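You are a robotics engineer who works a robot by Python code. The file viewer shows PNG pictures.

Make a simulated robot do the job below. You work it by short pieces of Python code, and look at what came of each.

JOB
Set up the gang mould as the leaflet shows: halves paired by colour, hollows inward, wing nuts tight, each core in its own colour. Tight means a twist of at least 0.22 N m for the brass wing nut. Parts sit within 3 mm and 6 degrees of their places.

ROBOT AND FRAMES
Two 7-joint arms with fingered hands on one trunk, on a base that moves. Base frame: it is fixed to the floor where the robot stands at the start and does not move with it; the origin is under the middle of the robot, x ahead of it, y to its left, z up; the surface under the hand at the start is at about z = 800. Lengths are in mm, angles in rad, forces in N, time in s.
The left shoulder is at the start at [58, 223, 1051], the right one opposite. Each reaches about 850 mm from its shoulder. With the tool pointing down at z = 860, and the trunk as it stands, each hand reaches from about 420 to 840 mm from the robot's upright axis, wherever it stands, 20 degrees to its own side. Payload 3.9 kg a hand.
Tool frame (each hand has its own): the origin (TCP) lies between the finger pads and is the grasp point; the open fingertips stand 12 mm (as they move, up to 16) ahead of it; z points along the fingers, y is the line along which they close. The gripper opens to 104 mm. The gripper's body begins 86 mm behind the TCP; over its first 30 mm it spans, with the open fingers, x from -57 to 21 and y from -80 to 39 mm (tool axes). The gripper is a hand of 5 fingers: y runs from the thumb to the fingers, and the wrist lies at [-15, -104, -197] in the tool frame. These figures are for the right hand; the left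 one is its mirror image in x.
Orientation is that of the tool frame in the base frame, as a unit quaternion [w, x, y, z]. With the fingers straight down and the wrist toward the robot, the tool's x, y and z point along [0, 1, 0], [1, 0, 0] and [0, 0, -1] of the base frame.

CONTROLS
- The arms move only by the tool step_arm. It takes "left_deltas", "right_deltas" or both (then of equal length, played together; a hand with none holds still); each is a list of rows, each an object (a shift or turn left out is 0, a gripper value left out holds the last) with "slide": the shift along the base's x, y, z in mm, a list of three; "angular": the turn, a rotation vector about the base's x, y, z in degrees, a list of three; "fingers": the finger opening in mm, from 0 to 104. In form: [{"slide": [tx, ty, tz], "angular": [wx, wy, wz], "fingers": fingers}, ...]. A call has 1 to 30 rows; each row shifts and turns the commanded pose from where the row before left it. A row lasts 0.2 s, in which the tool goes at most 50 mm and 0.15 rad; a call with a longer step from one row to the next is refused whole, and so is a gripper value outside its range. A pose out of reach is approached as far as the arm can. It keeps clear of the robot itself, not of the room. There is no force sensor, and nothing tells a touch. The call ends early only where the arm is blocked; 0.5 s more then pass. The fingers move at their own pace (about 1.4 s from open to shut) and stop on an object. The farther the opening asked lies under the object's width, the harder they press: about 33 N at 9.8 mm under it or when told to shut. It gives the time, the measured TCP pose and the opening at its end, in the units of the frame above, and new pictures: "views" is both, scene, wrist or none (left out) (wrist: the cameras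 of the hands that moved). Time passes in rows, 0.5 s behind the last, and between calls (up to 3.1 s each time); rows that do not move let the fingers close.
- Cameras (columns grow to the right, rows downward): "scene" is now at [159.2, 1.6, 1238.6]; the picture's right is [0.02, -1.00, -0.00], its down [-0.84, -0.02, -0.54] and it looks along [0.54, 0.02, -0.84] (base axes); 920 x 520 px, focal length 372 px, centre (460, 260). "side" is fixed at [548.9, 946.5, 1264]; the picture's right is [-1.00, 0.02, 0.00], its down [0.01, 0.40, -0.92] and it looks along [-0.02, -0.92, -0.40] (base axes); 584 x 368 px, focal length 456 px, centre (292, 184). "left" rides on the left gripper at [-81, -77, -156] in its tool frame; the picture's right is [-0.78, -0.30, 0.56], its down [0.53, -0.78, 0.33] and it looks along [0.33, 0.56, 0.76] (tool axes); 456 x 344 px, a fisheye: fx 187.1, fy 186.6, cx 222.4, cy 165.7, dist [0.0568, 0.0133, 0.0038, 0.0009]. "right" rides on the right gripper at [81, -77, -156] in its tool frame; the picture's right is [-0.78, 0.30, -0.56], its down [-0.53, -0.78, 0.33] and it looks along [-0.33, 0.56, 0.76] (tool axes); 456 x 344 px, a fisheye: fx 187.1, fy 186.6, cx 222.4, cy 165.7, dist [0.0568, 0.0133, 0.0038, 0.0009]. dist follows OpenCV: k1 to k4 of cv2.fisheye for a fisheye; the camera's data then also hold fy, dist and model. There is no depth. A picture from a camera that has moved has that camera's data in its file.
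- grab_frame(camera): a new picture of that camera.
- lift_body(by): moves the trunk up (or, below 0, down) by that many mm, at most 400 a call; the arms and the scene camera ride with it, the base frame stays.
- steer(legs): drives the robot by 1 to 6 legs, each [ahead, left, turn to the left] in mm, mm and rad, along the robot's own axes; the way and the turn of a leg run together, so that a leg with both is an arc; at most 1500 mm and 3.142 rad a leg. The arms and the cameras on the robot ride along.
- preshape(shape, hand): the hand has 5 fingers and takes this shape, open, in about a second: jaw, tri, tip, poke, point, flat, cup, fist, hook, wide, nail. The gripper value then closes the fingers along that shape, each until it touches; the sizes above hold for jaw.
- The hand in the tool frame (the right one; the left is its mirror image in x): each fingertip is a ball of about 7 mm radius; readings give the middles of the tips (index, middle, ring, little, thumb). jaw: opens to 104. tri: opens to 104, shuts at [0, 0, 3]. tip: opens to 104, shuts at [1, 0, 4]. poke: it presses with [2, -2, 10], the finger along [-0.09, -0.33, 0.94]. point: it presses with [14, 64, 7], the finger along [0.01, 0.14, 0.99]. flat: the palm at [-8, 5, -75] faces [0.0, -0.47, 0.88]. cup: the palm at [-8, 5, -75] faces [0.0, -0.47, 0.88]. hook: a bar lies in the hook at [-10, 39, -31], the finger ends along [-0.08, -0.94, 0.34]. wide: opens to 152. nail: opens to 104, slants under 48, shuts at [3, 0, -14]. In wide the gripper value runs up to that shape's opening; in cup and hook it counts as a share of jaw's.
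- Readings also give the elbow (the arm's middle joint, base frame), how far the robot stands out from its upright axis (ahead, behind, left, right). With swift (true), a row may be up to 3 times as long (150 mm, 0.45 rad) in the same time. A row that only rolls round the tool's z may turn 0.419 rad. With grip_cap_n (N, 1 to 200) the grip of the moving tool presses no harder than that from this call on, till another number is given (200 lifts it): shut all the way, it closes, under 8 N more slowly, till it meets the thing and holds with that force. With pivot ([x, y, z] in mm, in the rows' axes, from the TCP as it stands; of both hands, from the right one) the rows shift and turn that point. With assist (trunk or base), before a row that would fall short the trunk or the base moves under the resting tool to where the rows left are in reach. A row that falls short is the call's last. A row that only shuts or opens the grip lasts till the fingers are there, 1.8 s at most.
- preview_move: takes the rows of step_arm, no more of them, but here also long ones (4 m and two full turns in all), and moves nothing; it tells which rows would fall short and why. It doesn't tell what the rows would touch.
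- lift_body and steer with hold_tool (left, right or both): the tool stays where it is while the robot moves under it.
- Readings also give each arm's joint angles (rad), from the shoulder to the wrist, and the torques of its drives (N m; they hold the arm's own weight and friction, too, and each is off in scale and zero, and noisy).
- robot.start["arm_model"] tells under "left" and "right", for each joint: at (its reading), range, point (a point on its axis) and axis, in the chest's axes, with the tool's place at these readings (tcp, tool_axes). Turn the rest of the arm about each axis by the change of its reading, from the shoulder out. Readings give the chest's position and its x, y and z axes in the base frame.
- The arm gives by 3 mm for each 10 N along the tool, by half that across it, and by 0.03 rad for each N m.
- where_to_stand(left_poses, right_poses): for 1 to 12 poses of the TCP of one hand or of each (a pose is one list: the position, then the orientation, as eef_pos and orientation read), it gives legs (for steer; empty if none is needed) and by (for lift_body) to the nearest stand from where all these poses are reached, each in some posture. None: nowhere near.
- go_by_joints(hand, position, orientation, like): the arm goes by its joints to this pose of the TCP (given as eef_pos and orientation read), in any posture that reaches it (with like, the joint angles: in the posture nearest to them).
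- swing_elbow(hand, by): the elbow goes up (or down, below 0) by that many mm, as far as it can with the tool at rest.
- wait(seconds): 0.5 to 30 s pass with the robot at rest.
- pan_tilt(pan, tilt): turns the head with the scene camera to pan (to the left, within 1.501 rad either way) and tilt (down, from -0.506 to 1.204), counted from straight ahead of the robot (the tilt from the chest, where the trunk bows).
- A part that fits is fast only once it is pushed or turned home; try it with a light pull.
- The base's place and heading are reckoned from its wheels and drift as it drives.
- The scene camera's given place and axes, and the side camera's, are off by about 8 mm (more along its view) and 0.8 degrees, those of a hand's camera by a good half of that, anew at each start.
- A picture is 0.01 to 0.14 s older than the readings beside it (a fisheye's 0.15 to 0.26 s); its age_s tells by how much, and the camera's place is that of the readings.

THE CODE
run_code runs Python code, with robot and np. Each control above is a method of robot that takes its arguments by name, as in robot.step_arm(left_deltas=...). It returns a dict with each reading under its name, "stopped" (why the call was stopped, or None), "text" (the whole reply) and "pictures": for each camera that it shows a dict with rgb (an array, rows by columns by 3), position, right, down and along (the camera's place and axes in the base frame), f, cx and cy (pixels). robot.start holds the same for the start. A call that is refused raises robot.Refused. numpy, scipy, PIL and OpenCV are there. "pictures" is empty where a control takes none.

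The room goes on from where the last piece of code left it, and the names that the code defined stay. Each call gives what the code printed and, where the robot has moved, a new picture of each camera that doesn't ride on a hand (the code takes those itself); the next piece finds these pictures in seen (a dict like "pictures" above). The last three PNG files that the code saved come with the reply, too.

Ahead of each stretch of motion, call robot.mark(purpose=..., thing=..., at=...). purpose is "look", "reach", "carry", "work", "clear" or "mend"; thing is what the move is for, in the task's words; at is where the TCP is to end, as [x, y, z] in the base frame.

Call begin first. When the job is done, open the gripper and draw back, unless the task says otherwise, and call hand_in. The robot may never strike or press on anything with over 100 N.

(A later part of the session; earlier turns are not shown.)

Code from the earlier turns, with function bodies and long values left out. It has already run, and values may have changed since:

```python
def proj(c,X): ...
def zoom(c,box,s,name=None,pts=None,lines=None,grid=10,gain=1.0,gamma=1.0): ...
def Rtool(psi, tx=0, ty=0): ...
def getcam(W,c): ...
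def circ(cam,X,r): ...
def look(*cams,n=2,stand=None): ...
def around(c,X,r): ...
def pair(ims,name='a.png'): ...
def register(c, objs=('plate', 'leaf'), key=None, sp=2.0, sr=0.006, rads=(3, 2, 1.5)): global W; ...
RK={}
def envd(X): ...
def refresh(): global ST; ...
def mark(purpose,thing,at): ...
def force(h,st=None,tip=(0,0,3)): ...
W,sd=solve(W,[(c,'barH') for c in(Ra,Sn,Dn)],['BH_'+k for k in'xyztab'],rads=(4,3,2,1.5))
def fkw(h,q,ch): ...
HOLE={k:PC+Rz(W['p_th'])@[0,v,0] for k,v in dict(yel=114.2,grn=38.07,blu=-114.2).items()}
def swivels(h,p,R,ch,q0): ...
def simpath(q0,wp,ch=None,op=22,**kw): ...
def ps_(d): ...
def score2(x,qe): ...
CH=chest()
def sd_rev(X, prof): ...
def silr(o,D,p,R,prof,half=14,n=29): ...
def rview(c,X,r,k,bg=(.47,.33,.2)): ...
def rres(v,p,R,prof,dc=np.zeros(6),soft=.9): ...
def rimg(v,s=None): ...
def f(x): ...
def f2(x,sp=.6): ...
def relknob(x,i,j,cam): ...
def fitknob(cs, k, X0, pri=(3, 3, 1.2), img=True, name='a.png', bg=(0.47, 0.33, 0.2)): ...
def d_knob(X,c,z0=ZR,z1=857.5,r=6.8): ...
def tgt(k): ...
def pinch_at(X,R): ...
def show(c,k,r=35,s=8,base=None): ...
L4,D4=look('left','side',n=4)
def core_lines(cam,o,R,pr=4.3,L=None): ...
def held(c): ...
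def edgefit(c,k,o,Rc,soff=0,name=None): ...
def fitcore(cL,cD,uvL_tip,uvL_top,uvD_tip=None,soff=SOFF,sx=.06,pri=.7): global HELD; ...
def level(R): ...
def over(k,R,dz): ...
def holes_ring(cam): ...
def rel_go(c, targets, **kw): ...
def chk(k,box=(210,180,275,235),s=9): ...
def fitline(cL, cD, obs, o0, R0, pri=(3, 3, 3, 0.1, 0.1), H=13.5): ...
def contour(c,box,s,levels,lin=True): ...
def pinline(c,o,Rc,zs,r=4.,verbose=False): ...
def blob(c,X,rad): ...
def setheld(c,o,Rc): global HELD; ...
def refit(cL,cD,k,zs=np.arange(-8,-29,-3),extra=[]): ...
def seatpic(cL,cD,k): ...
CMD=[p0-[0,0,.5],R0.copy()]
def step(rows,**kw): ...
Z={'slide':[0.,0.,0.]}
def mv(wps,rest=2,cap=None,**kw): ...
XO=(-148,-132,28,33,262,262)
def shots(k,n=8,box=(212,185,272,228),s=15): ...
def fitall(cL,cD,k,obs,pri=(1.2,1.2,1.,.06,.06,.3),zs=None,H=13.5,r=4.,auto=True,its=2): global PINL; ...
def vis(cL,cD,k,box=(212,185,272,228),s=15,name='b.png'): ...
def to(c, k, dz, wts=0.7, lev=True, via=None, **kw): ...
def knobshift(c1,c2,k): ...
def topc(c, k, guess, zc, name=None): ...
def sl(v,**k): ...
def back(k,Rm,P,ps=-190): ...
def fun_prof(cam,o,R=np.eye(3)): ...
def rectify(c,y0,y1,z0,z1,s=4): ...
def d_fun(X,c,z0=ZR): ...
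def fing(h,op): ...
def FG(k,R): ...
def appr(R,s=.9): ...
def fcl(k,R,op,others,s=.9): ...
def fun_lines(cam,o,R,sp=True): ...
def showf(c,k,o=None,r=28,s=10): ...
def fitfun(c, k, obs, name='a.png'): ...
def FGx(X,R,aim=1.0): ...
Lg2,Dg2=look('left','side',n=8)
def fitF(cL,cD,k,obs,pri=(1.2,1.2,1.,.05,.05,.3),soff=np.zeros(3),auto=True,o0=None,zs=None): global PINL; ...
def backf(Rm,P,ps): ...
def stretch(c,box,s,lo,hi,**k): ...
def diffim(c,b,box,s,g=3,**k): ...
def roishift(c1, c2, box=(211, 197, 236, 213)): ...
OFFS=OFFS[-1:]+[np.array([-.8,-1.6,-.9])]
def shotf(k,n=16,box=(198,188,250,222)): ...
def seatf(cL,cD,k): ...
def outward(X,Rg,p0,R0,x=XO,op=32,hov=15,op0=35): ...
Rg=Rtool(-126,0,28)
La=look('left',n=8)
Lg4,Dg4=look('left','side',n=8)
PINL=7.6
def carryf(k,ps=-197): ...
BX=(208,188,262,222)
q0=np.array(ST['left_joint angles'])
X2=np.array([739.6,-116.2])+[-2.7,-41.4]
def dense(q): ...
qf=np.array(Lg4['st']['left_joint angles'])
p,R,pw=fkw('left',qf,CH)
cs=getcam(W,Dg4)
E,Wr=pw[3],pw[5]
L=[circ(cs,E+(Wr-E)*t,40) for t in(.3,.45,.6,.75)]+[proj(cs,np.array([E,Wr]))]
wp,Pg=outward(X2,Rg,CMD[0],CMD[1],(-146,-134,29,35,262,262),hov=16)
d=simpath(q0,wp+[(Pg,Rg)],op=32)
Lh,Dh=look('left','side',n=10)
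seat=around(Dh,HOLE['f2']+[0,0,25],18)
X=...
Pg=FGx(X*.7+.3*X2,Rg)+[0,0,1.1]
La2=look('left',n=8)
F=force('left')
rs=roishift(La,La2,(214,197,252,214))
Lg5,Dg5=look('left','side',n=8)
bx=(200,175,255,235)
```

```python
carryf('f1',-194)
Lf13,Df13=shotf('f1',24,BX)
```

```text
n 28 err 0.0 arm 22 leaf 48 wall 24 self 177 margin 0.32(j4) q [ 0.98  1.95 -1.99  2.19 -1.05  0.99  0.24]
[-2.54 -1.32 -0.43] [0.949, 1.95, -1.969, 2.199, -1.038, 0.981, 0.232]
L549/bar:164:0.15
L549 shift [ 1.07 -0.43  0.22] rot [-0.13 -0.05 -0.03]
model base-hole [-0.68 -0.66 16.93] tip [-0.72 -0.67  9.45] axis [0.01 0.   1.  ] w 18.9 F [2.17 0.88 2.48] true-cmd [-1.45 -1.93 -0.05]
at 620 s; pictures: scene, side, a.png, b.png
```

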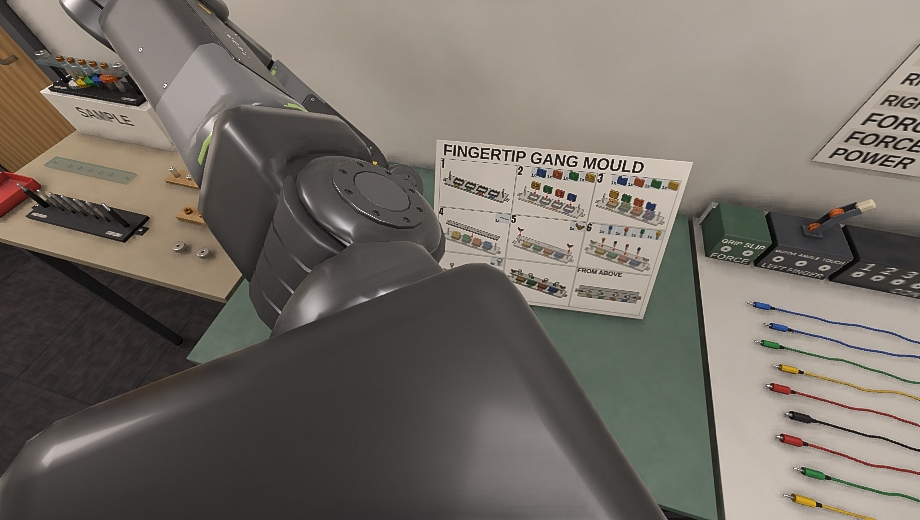

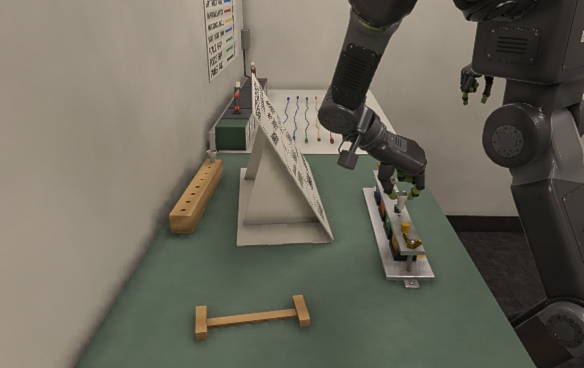

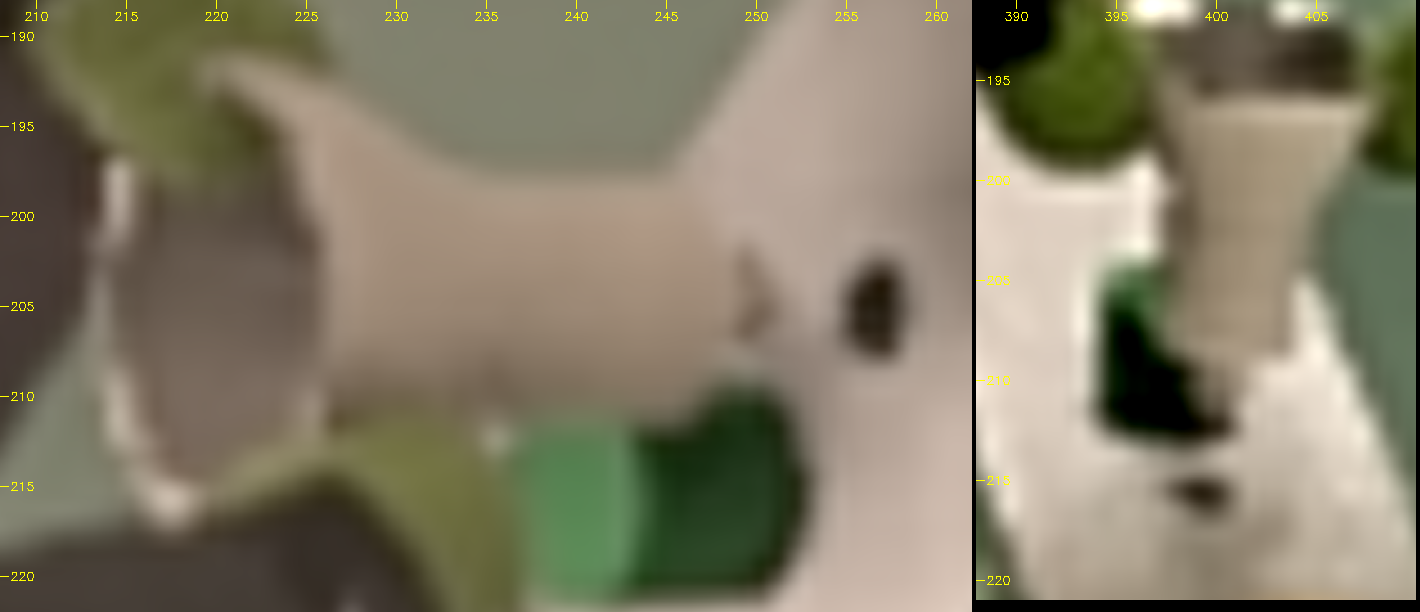

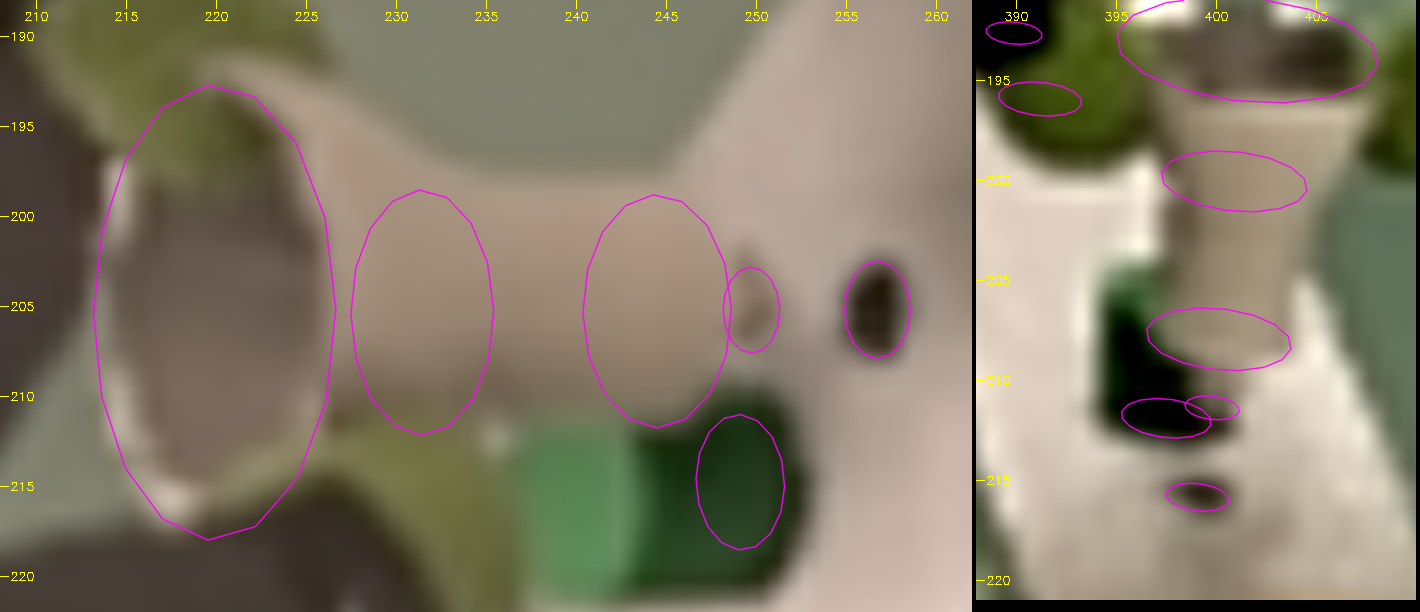

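```python
o,Rc=fitF(Lf13,Df13,'f1',[('L','rim',(219.8,204.2),.4),('L','line',(236,204.35),.25),('L','line',(243,204.45),.25),('L','line',(249.5,204.5),.25),('L','end0',(248.3,204.5),.4),('L','end',(251.0,204.5),.3),('D','line',(400.9,203),.2),('D','line',(400.35,207),.25),('D','line',(400.15,210),.3),('D','rim',(402.0,193.5),.4),('D','end0',(400.2,209.5),.4)],pri=(1.2,1.2,1.2,.04,.04,.3),auto=False)
mark('work','funnel',over('f1',CMD[1],0));OFFS.append(np.array([-.3,-2.0,-.9]))
to(Lf13,'f1',PINL+1.0,wts=.5,v=6,w=.04,acc=6,vend=2.5,rest=2)
Lf14,Df14=shotf('f1',16,BX);print(roishift(Lf13,Lf14))
```

```text
n 11  res [-0.6  0.   0.4  0.2  0.1  0.5  0.3 -0.2 -0.8 -0.3 -0.2  0. ] dx [-0.18  1.26  0.48] [-0.76  0.06] sd [0.4  0.5  0.42] [0.95 0.84] L 7.4
base [-0.88  0.28 17.41] axis [0.01 0.01 1.  ] tip [-0.93  0.18  9.99]
move [ 0.15 -0.6  -8.59] [ 0.81 -0.35  0.  ]
at [320.75 147.57 893.47] read-cmd [-1.22 -1.59 -0.8 ] [ 0.06  0.25 -0.42] w 18.8 F [ 1.3  0.4 -0.1] q [0.941, 1.918, -1.981, 2.185, -1.052, 0.949, 0.25] t 620.5
L551/bar:151:0.15
L551 shift [0.47 0.21 0.87] rot [-0.12 -0.   -0.07]
model base-hole [0.03 0.5  9.19] tip [0.04 0.5  1.76] axis [-0.  0.  1.] w 18.8 F [ 1.33  0.43 -0.05] true-cmd [-0.88 -1.46  0.29]
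[-0.33 -0.62]
at 621 s; pictures: scene, side, a.png, b.png
```

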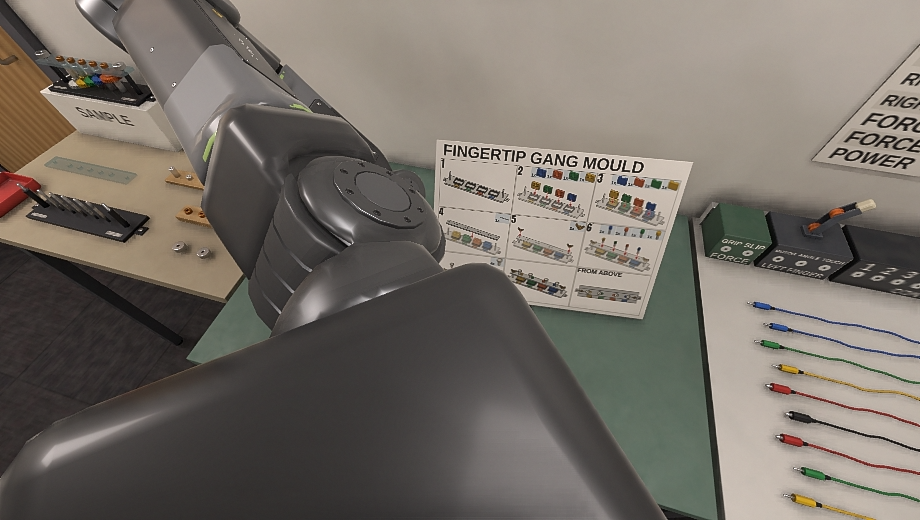

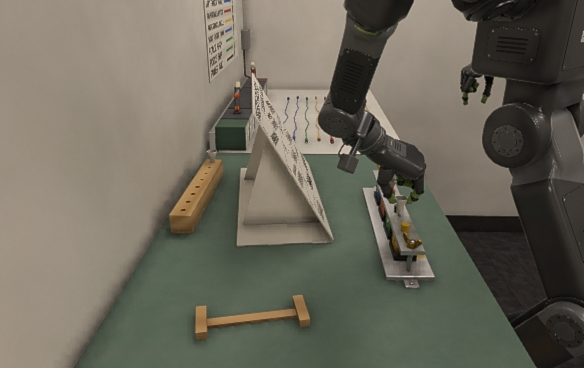

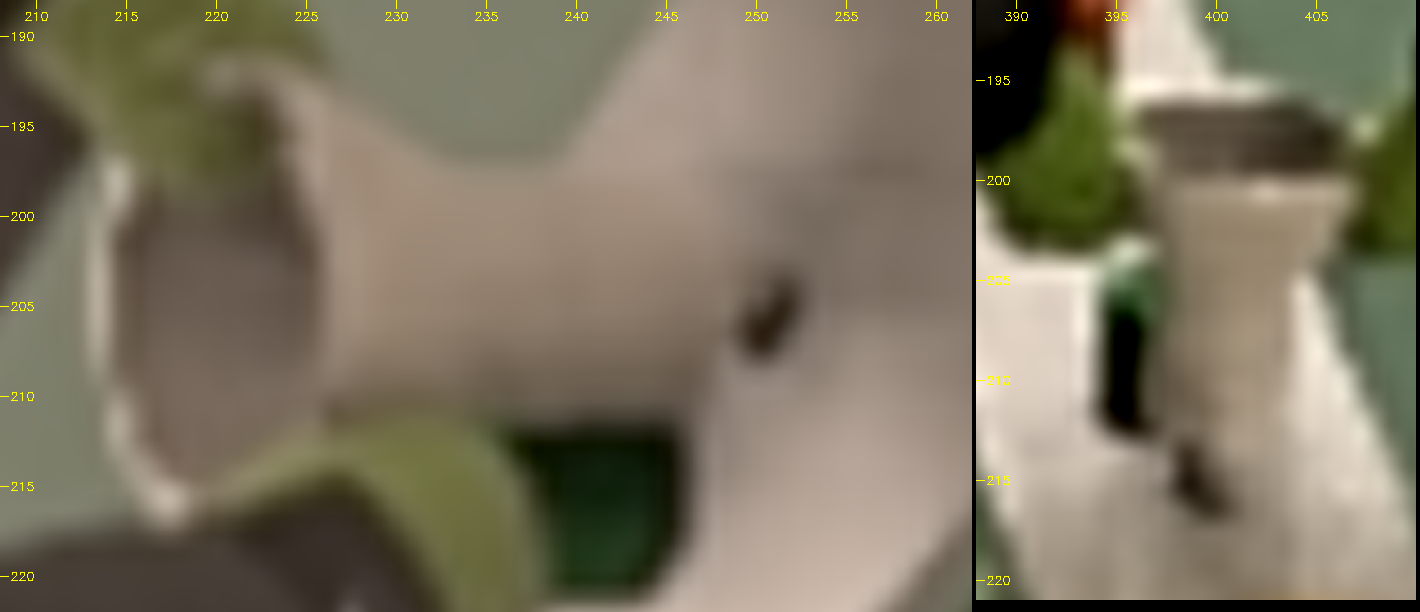

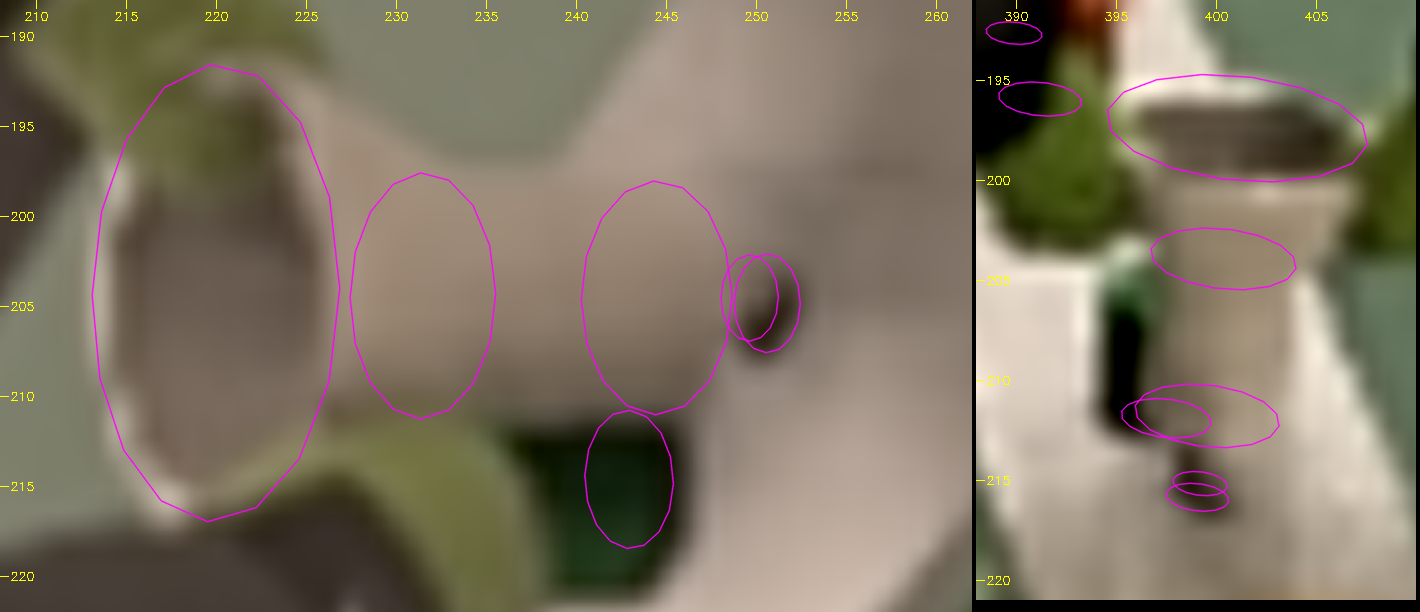

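```python
step([sl((.3,-.4,-1.2)),sl((0,0,-1.8)),sl((0,0,-2.1)),Z,Z])
Lf15,Df15=shotf('f1',12,BX);print(roishift(Lf14,Lf15))
```

```text
L553/bar:147:0.18
L553 shift [ 1.75 -0.04 -0.23] rot [-0.1  -0.11 -0.04]
model base-hole [ 0.47 -0.15  2.55] tip [ 0.46 -0.16 -4.88] axis [0. 0. 1.] w 18.5 F [2.75 0.82 2.3 ] true-cmd [-0.69 -1.67 -1.25]
[-0.09 -0.63]
at 622 s; pictures: scene, side, a.png, b.png
```

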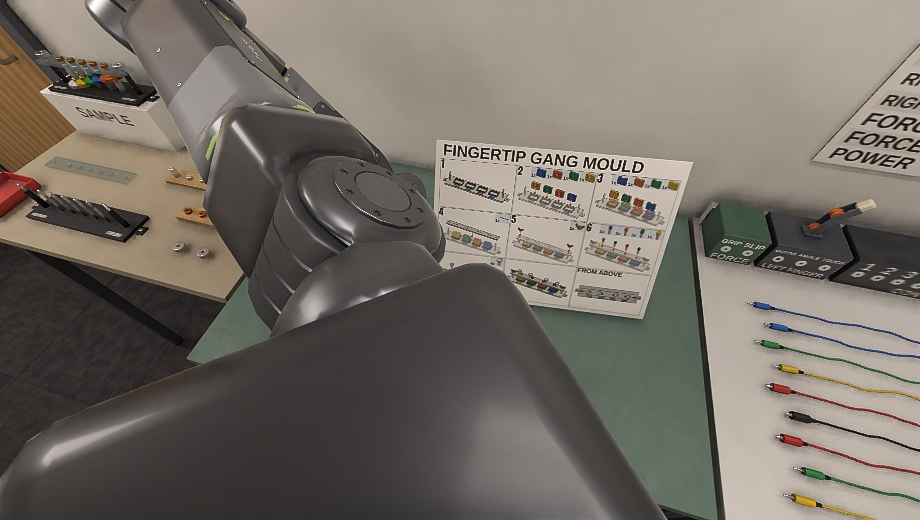

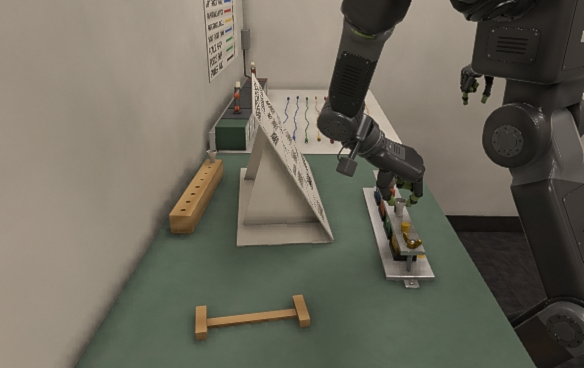

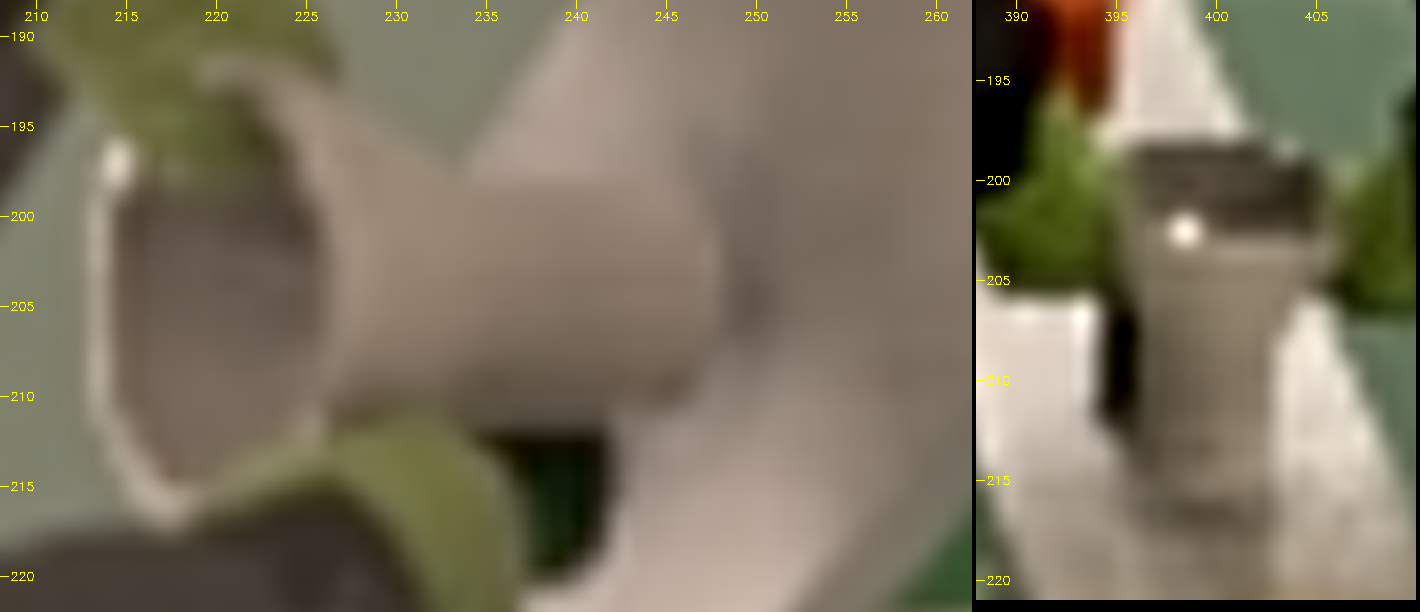

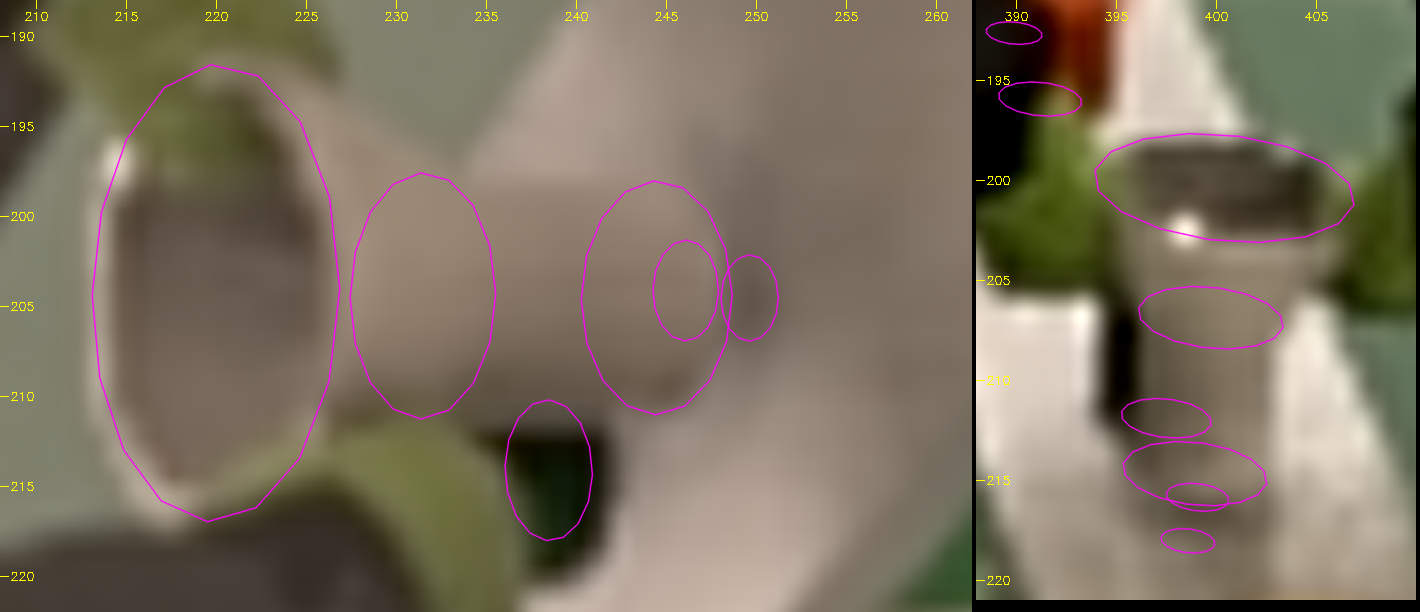

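```python
mark('clear','funnel',CMD[0]);step([{'fingers':35.},Z])
Lf16,Df16=look('left','side',n=12);register(Lf16,objs=('bar',),sp=1.5,sr=.004);seatf(Lf16,Df16,'f1');print(ST['left_width'],force('left'))
q0=np.array(ST['left_joint angles']);X3=X*.7+.3*X2+[-2.8,-41.4];print(X3)
for x in(XO,(-146,-134,29,35,262,262)):
    wp,Pg=outward(X3,Rg,CMD[0],CMD[1],x);d=simpath(q0,wp+[(Pg,Rg)],op=32);print(ps_(d),min(dense(q)[0] for q in d['Q']))
```

```text
L555/bar:140:0.14
L555 shift [ 1.69  0.   -0.26] rot [-0.11 -0.12 -0.04]
34.8 [1.73 0.78 1.24]
[ 734.49 -198.81]
n 29 err 0.0 arm 16 leaf 37 wall 24 self 166 margin 0.26(j3) q [ 1.35  0.91 -2.11  0.8  -0.11  0.73  0.78] 60.5
n 29 err 0.0 arm 17 leaf 37 wall 24 self 165 margin 0.20(j3) q [ 1.37  0.9  -2.15  0.8  -0.07  0.73  0.76] 61.3
at 624 s; pictures: scene, side, a.png, b.png
```

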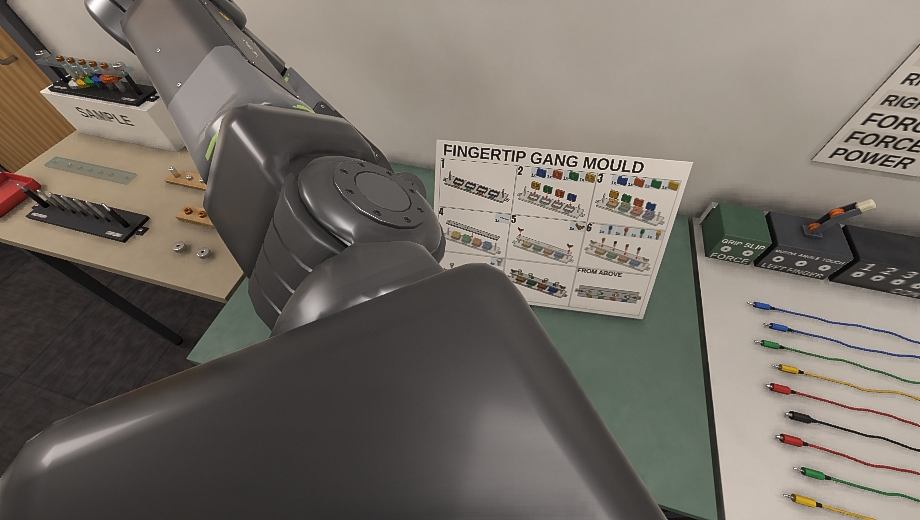

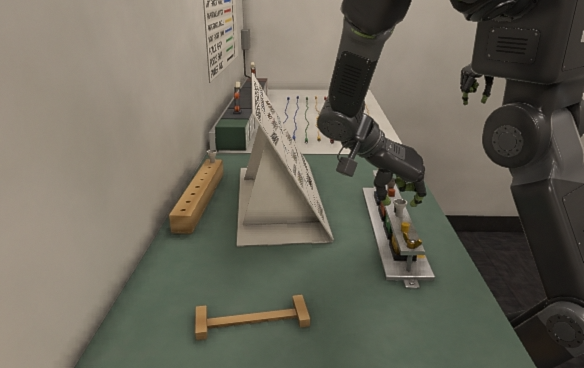

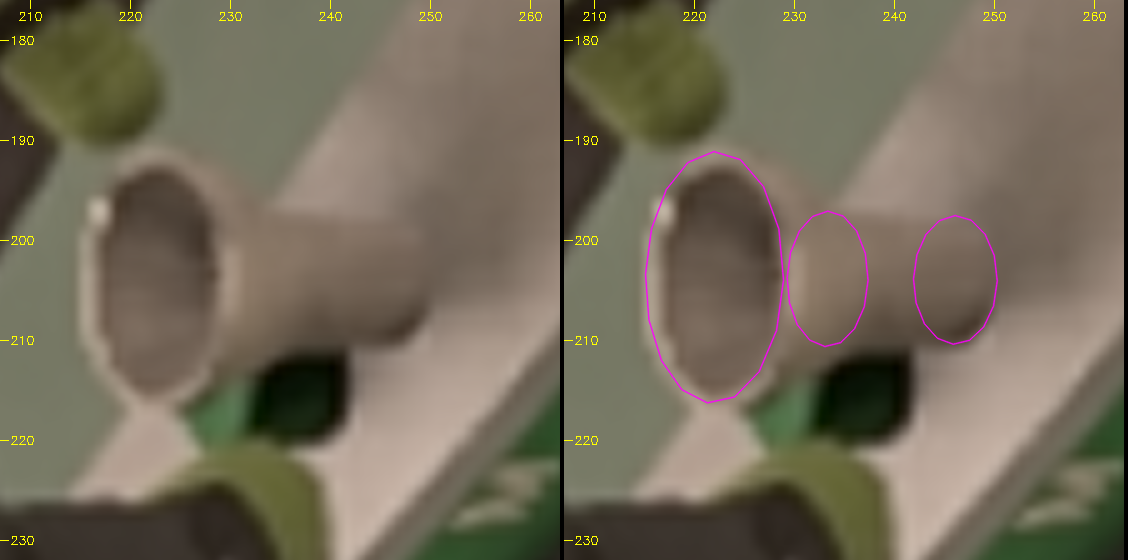

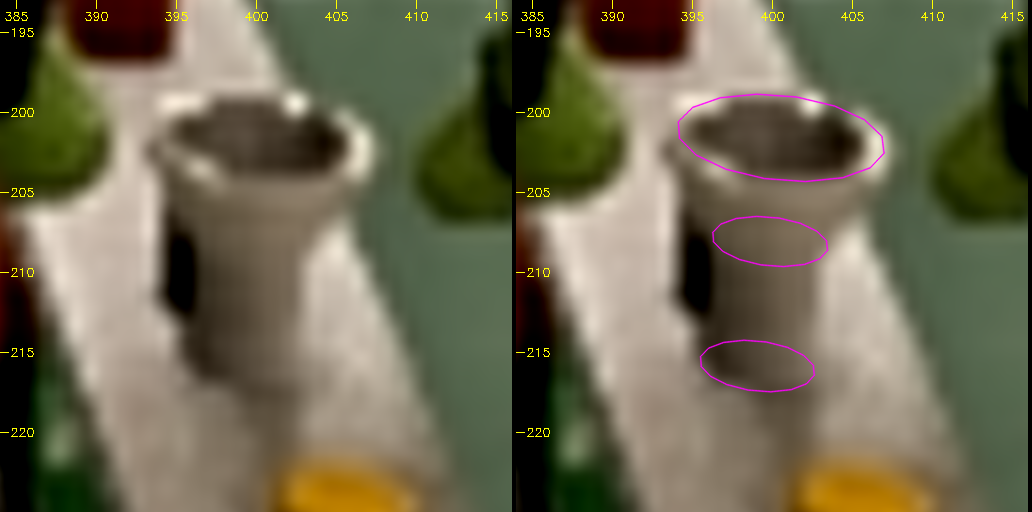

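```python
RK['f3'][:2]=X3+[0,-.5]
wp,Pg=outward(X3,Rg,CMD[0]+[0,0,0],CMD[1],(-146,-134,29,35,262,262),hov=17)
mark('reach','funnel',Pg)
mv(wp,f0=35,v=42,acc=13,vend=5,blend=25,rest=2)
Lh,Dh=look('left','side',n=10);pair(showf(Lh,'f3'));seat=around(Dh,HOLE['or']+[0,20,15],28);pair([zoom(Dh,(191,124,241,174),12,grid=5),stretch(Dh,seat,11,40,190,lines=sum([fun_lines(getcam(W,Dh),HOLE[k],np.eye(3),False) for k in('f1','f2','f3')],[]))],'b.png');print(dense(ST['left_joint angles']))
```

```text
at [ 720.12 -192.13  884.35] read-cmd [-1.95 -0.98 -1.49] [-0.1   0.49 -0.39] w 33.5 F [0.5 1.1 0.8] q [1.367, 0.997, -2.044, 0.946, -0.237, 0.684, 0.848] t 631.0
(np.float64(64.1), np.float64(0.67))
at 631 s; pictures: scene, side, a.png, b.png
```

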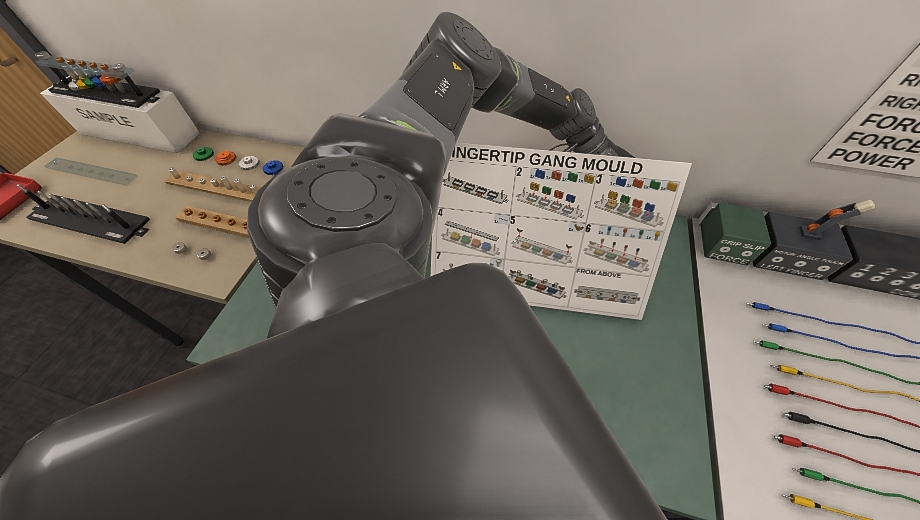

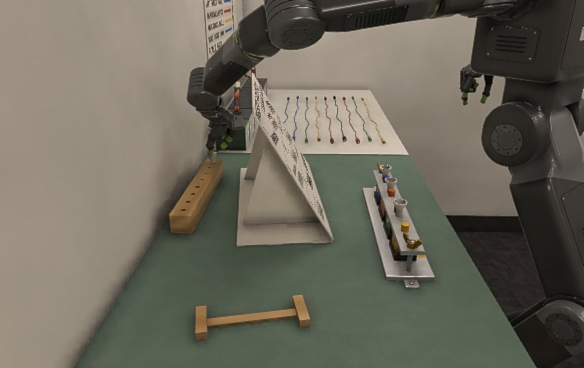

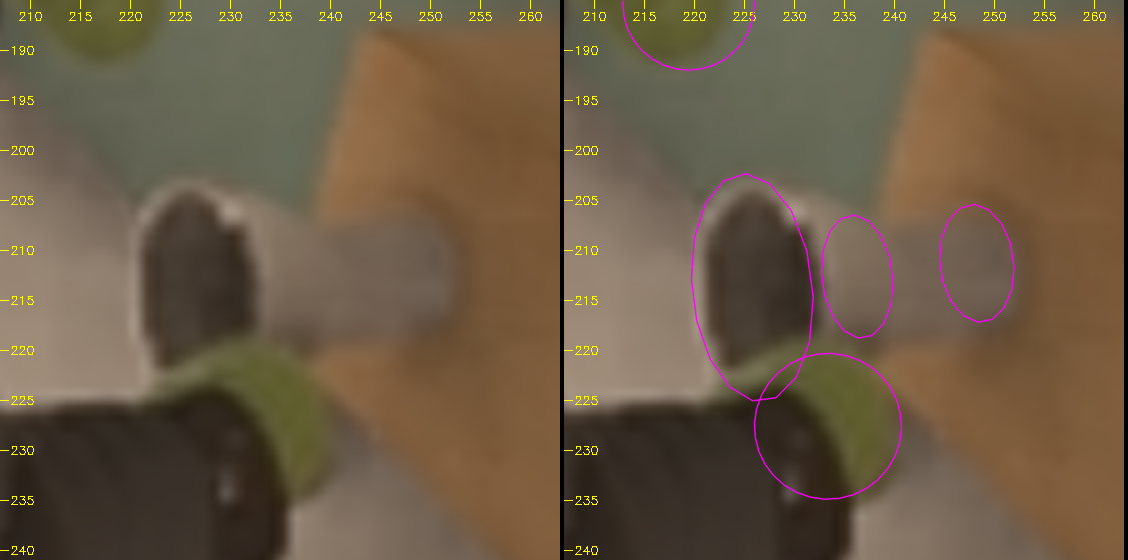

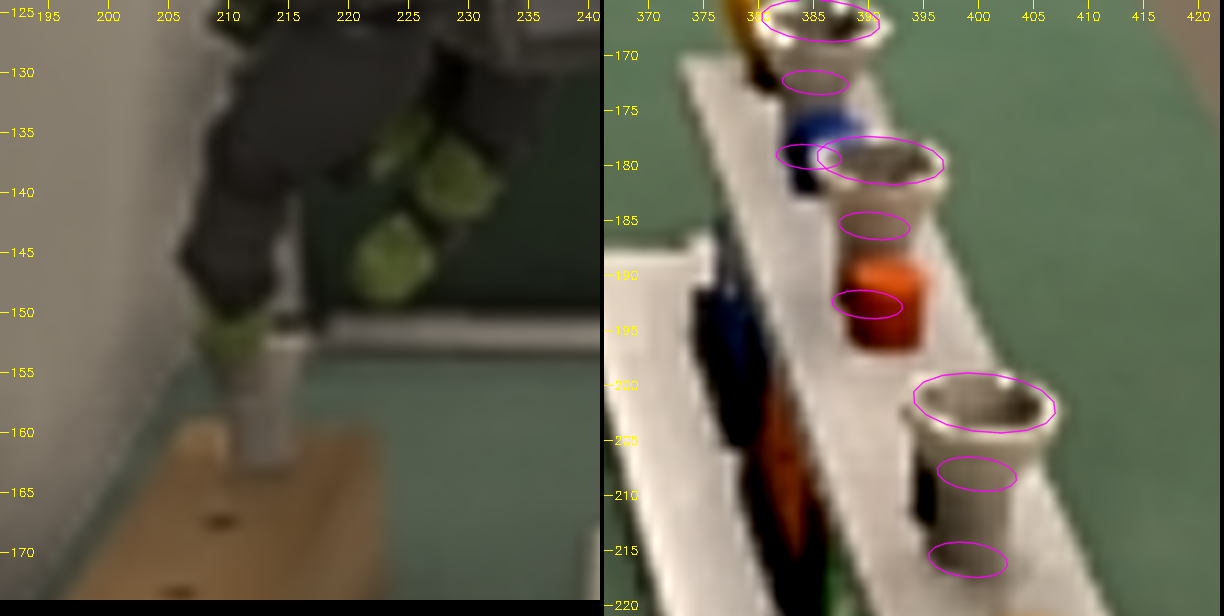

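```python
ZC=846.1;X=fitfun(Lh,'f3',[('line',(244,213.1),.3),('line',(249,212.6),.3),('end',(252.9,212.5),.4),('rim',(226.5,214.4),.5)],'c.png');ZC=845.3
Pg=FGx(X*.75+.25*X3,Rg)+[0,0,1.1];print(Pg)
mv([(Pg+appr(Rg)*10,Rg,33),(Pg,Rg,33)],f0=33,v=6,acc=5,vend=3,rest=2)
La3=look('left',n=8);F=force('left');assert np.linalg.norm(F-[.4,1.,.3])<2
rs=roishift(La2,La3,(214,199,252,214));print('against the last grasp',rs)
bx=(200,175,255,235);pair([zoom(c,bx,8,gamma=.7,grid=5) for c in(La2,La3)]);assert abs(rs[0])<2.6 and abs(rs[1])<2.5
step([{'fingers':0.},Z],grip_cap_n=8);print(ST['left_width'],force('left'),ST['left_fingertips'][0],ST['left_fingertips'][4])
Lg6,Dg6=look('left','side',n=8);pair([zoom(c,bx,8,gamma=.7,grid=5) for c in(La3,Lg6,Lg5)]);zoom(Dg6,(197,134,234,174),20,'b.png',gamma=.8,grid=5);
```

```text
funnel [ 734.84 -196.89  844.61] tilt [ 0.2  -0.47] dh -0.3 res [-0.2 -0.3  0.  -0.1  0.8  0.1  0.6  0.2 -0.5 -0.3] in cmd frame [ 736.79 -195.91]
[ 734.03 -196.41  874.87]
at [ 732.63 -198.98  873.94] read-cmd [-1.39 -2.58 -0.93] [-0.06  0.56 -0.41] w 33.5 F [0.6 1.3 0.2] q [1.307, 0.929, -2.007, 0.799, -0.201, 0.752, 0.81] t 632.3
against the last grasp [ 0.39 -0.58]
18.0 [0.42 1.12 0.43] [-1.2, 14.2, 4.6] [0.8, -17.9, 2.6]
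at 634 s; pictures: scene, side, c.png, a.png, b.png
```

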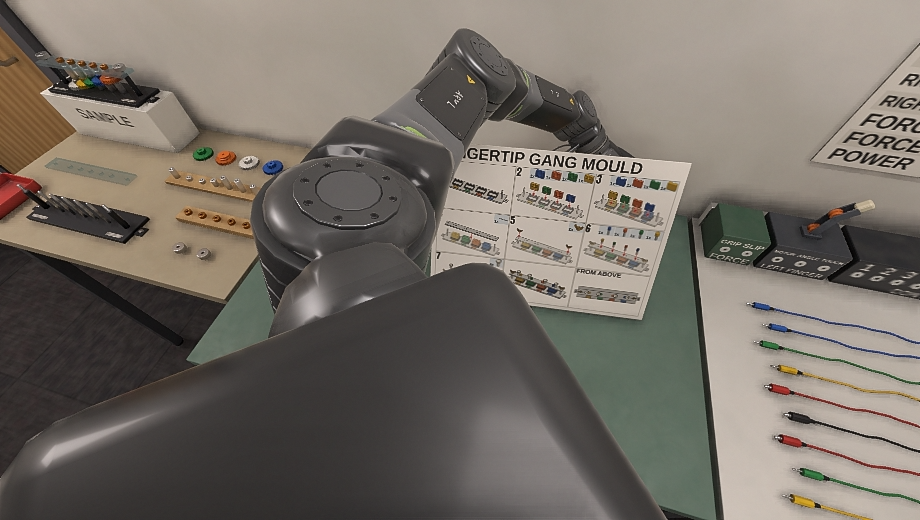

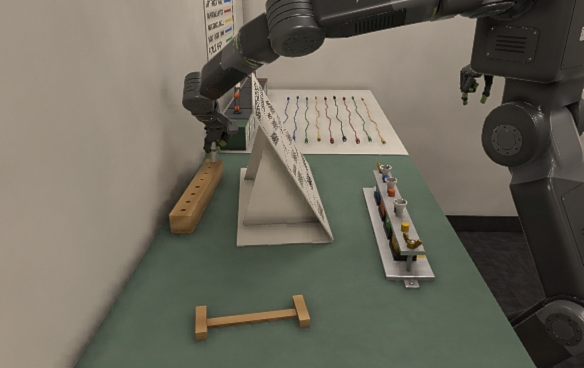

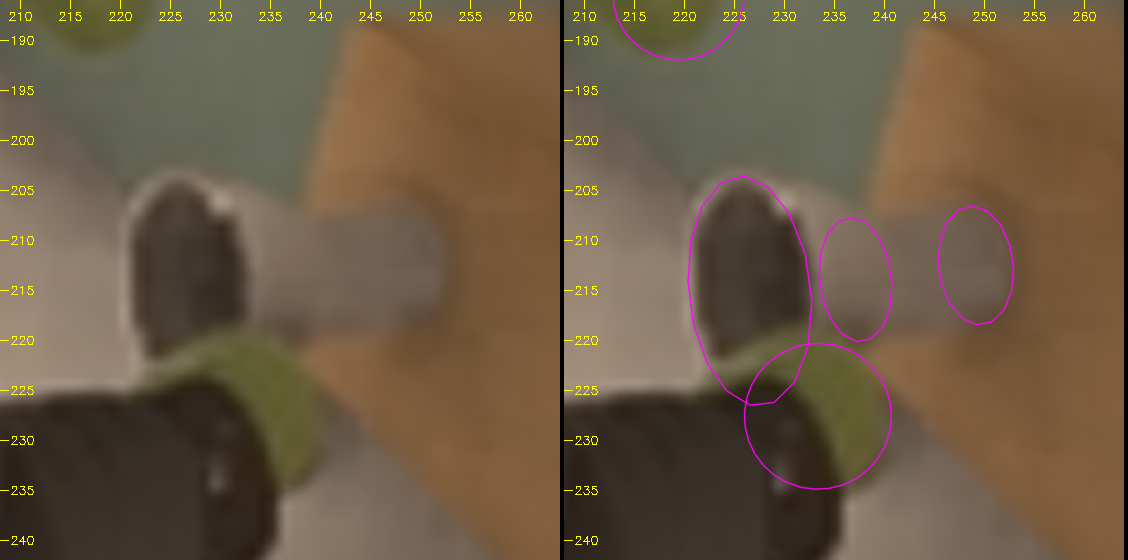

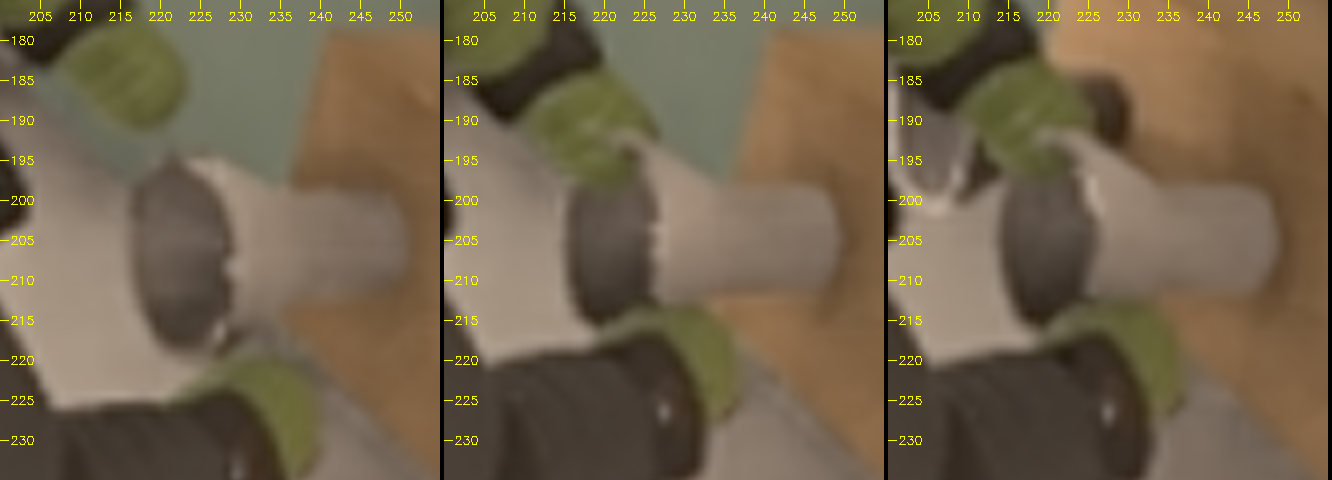

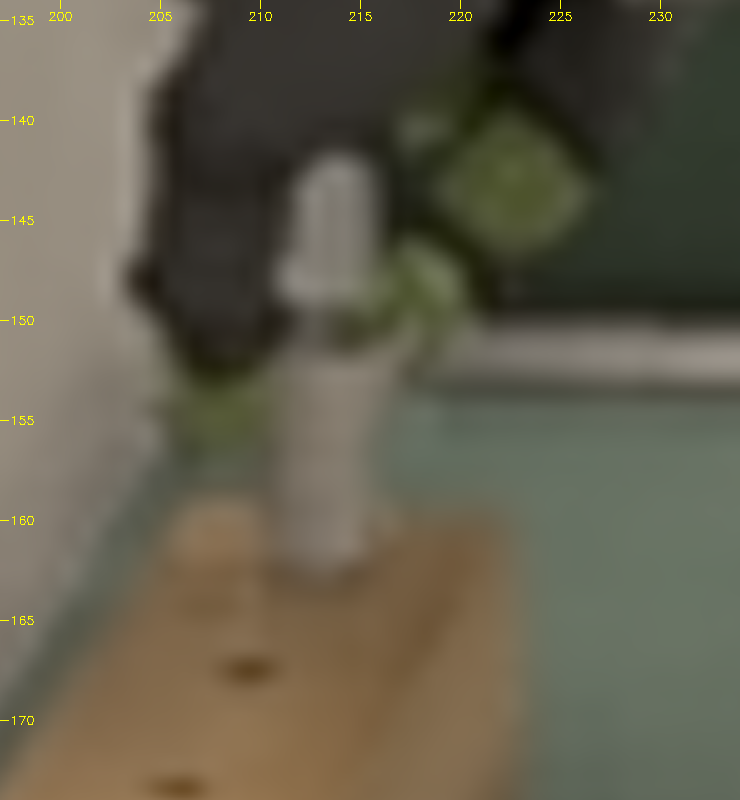

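```python
carryf('f0',-194)
cL,cD=shotf('f0',24,BX)
```

```text
n 28 err 0.0 arm 25 leaf 45 wall 23 self 169 margin 0.40(j2) q [ 1.02  2.09 -2.1   2.08 -1.04  1.09  0.01]
[-1.49 -0.95 -0.66] [1.023, 2.089, -2.103, 2.079, -1.04, 1.093, 0.016]
L562/bar:102:0.20
L562 shift [ 1.3  -0.64  0.01] rot [-0.13 -0.08  0.04]
model base-hole [ 0.78 -0.61 16.38] tip [ 0.73 -0.61  8.95] axis [ 0.01 -0.    1.  ] w 18.3 F [2.23 1.07 3.09] true-cmd [ 0.03 -1.91 -0.54]
at 642 s; pictures: scene, side, a.png, b.png
```

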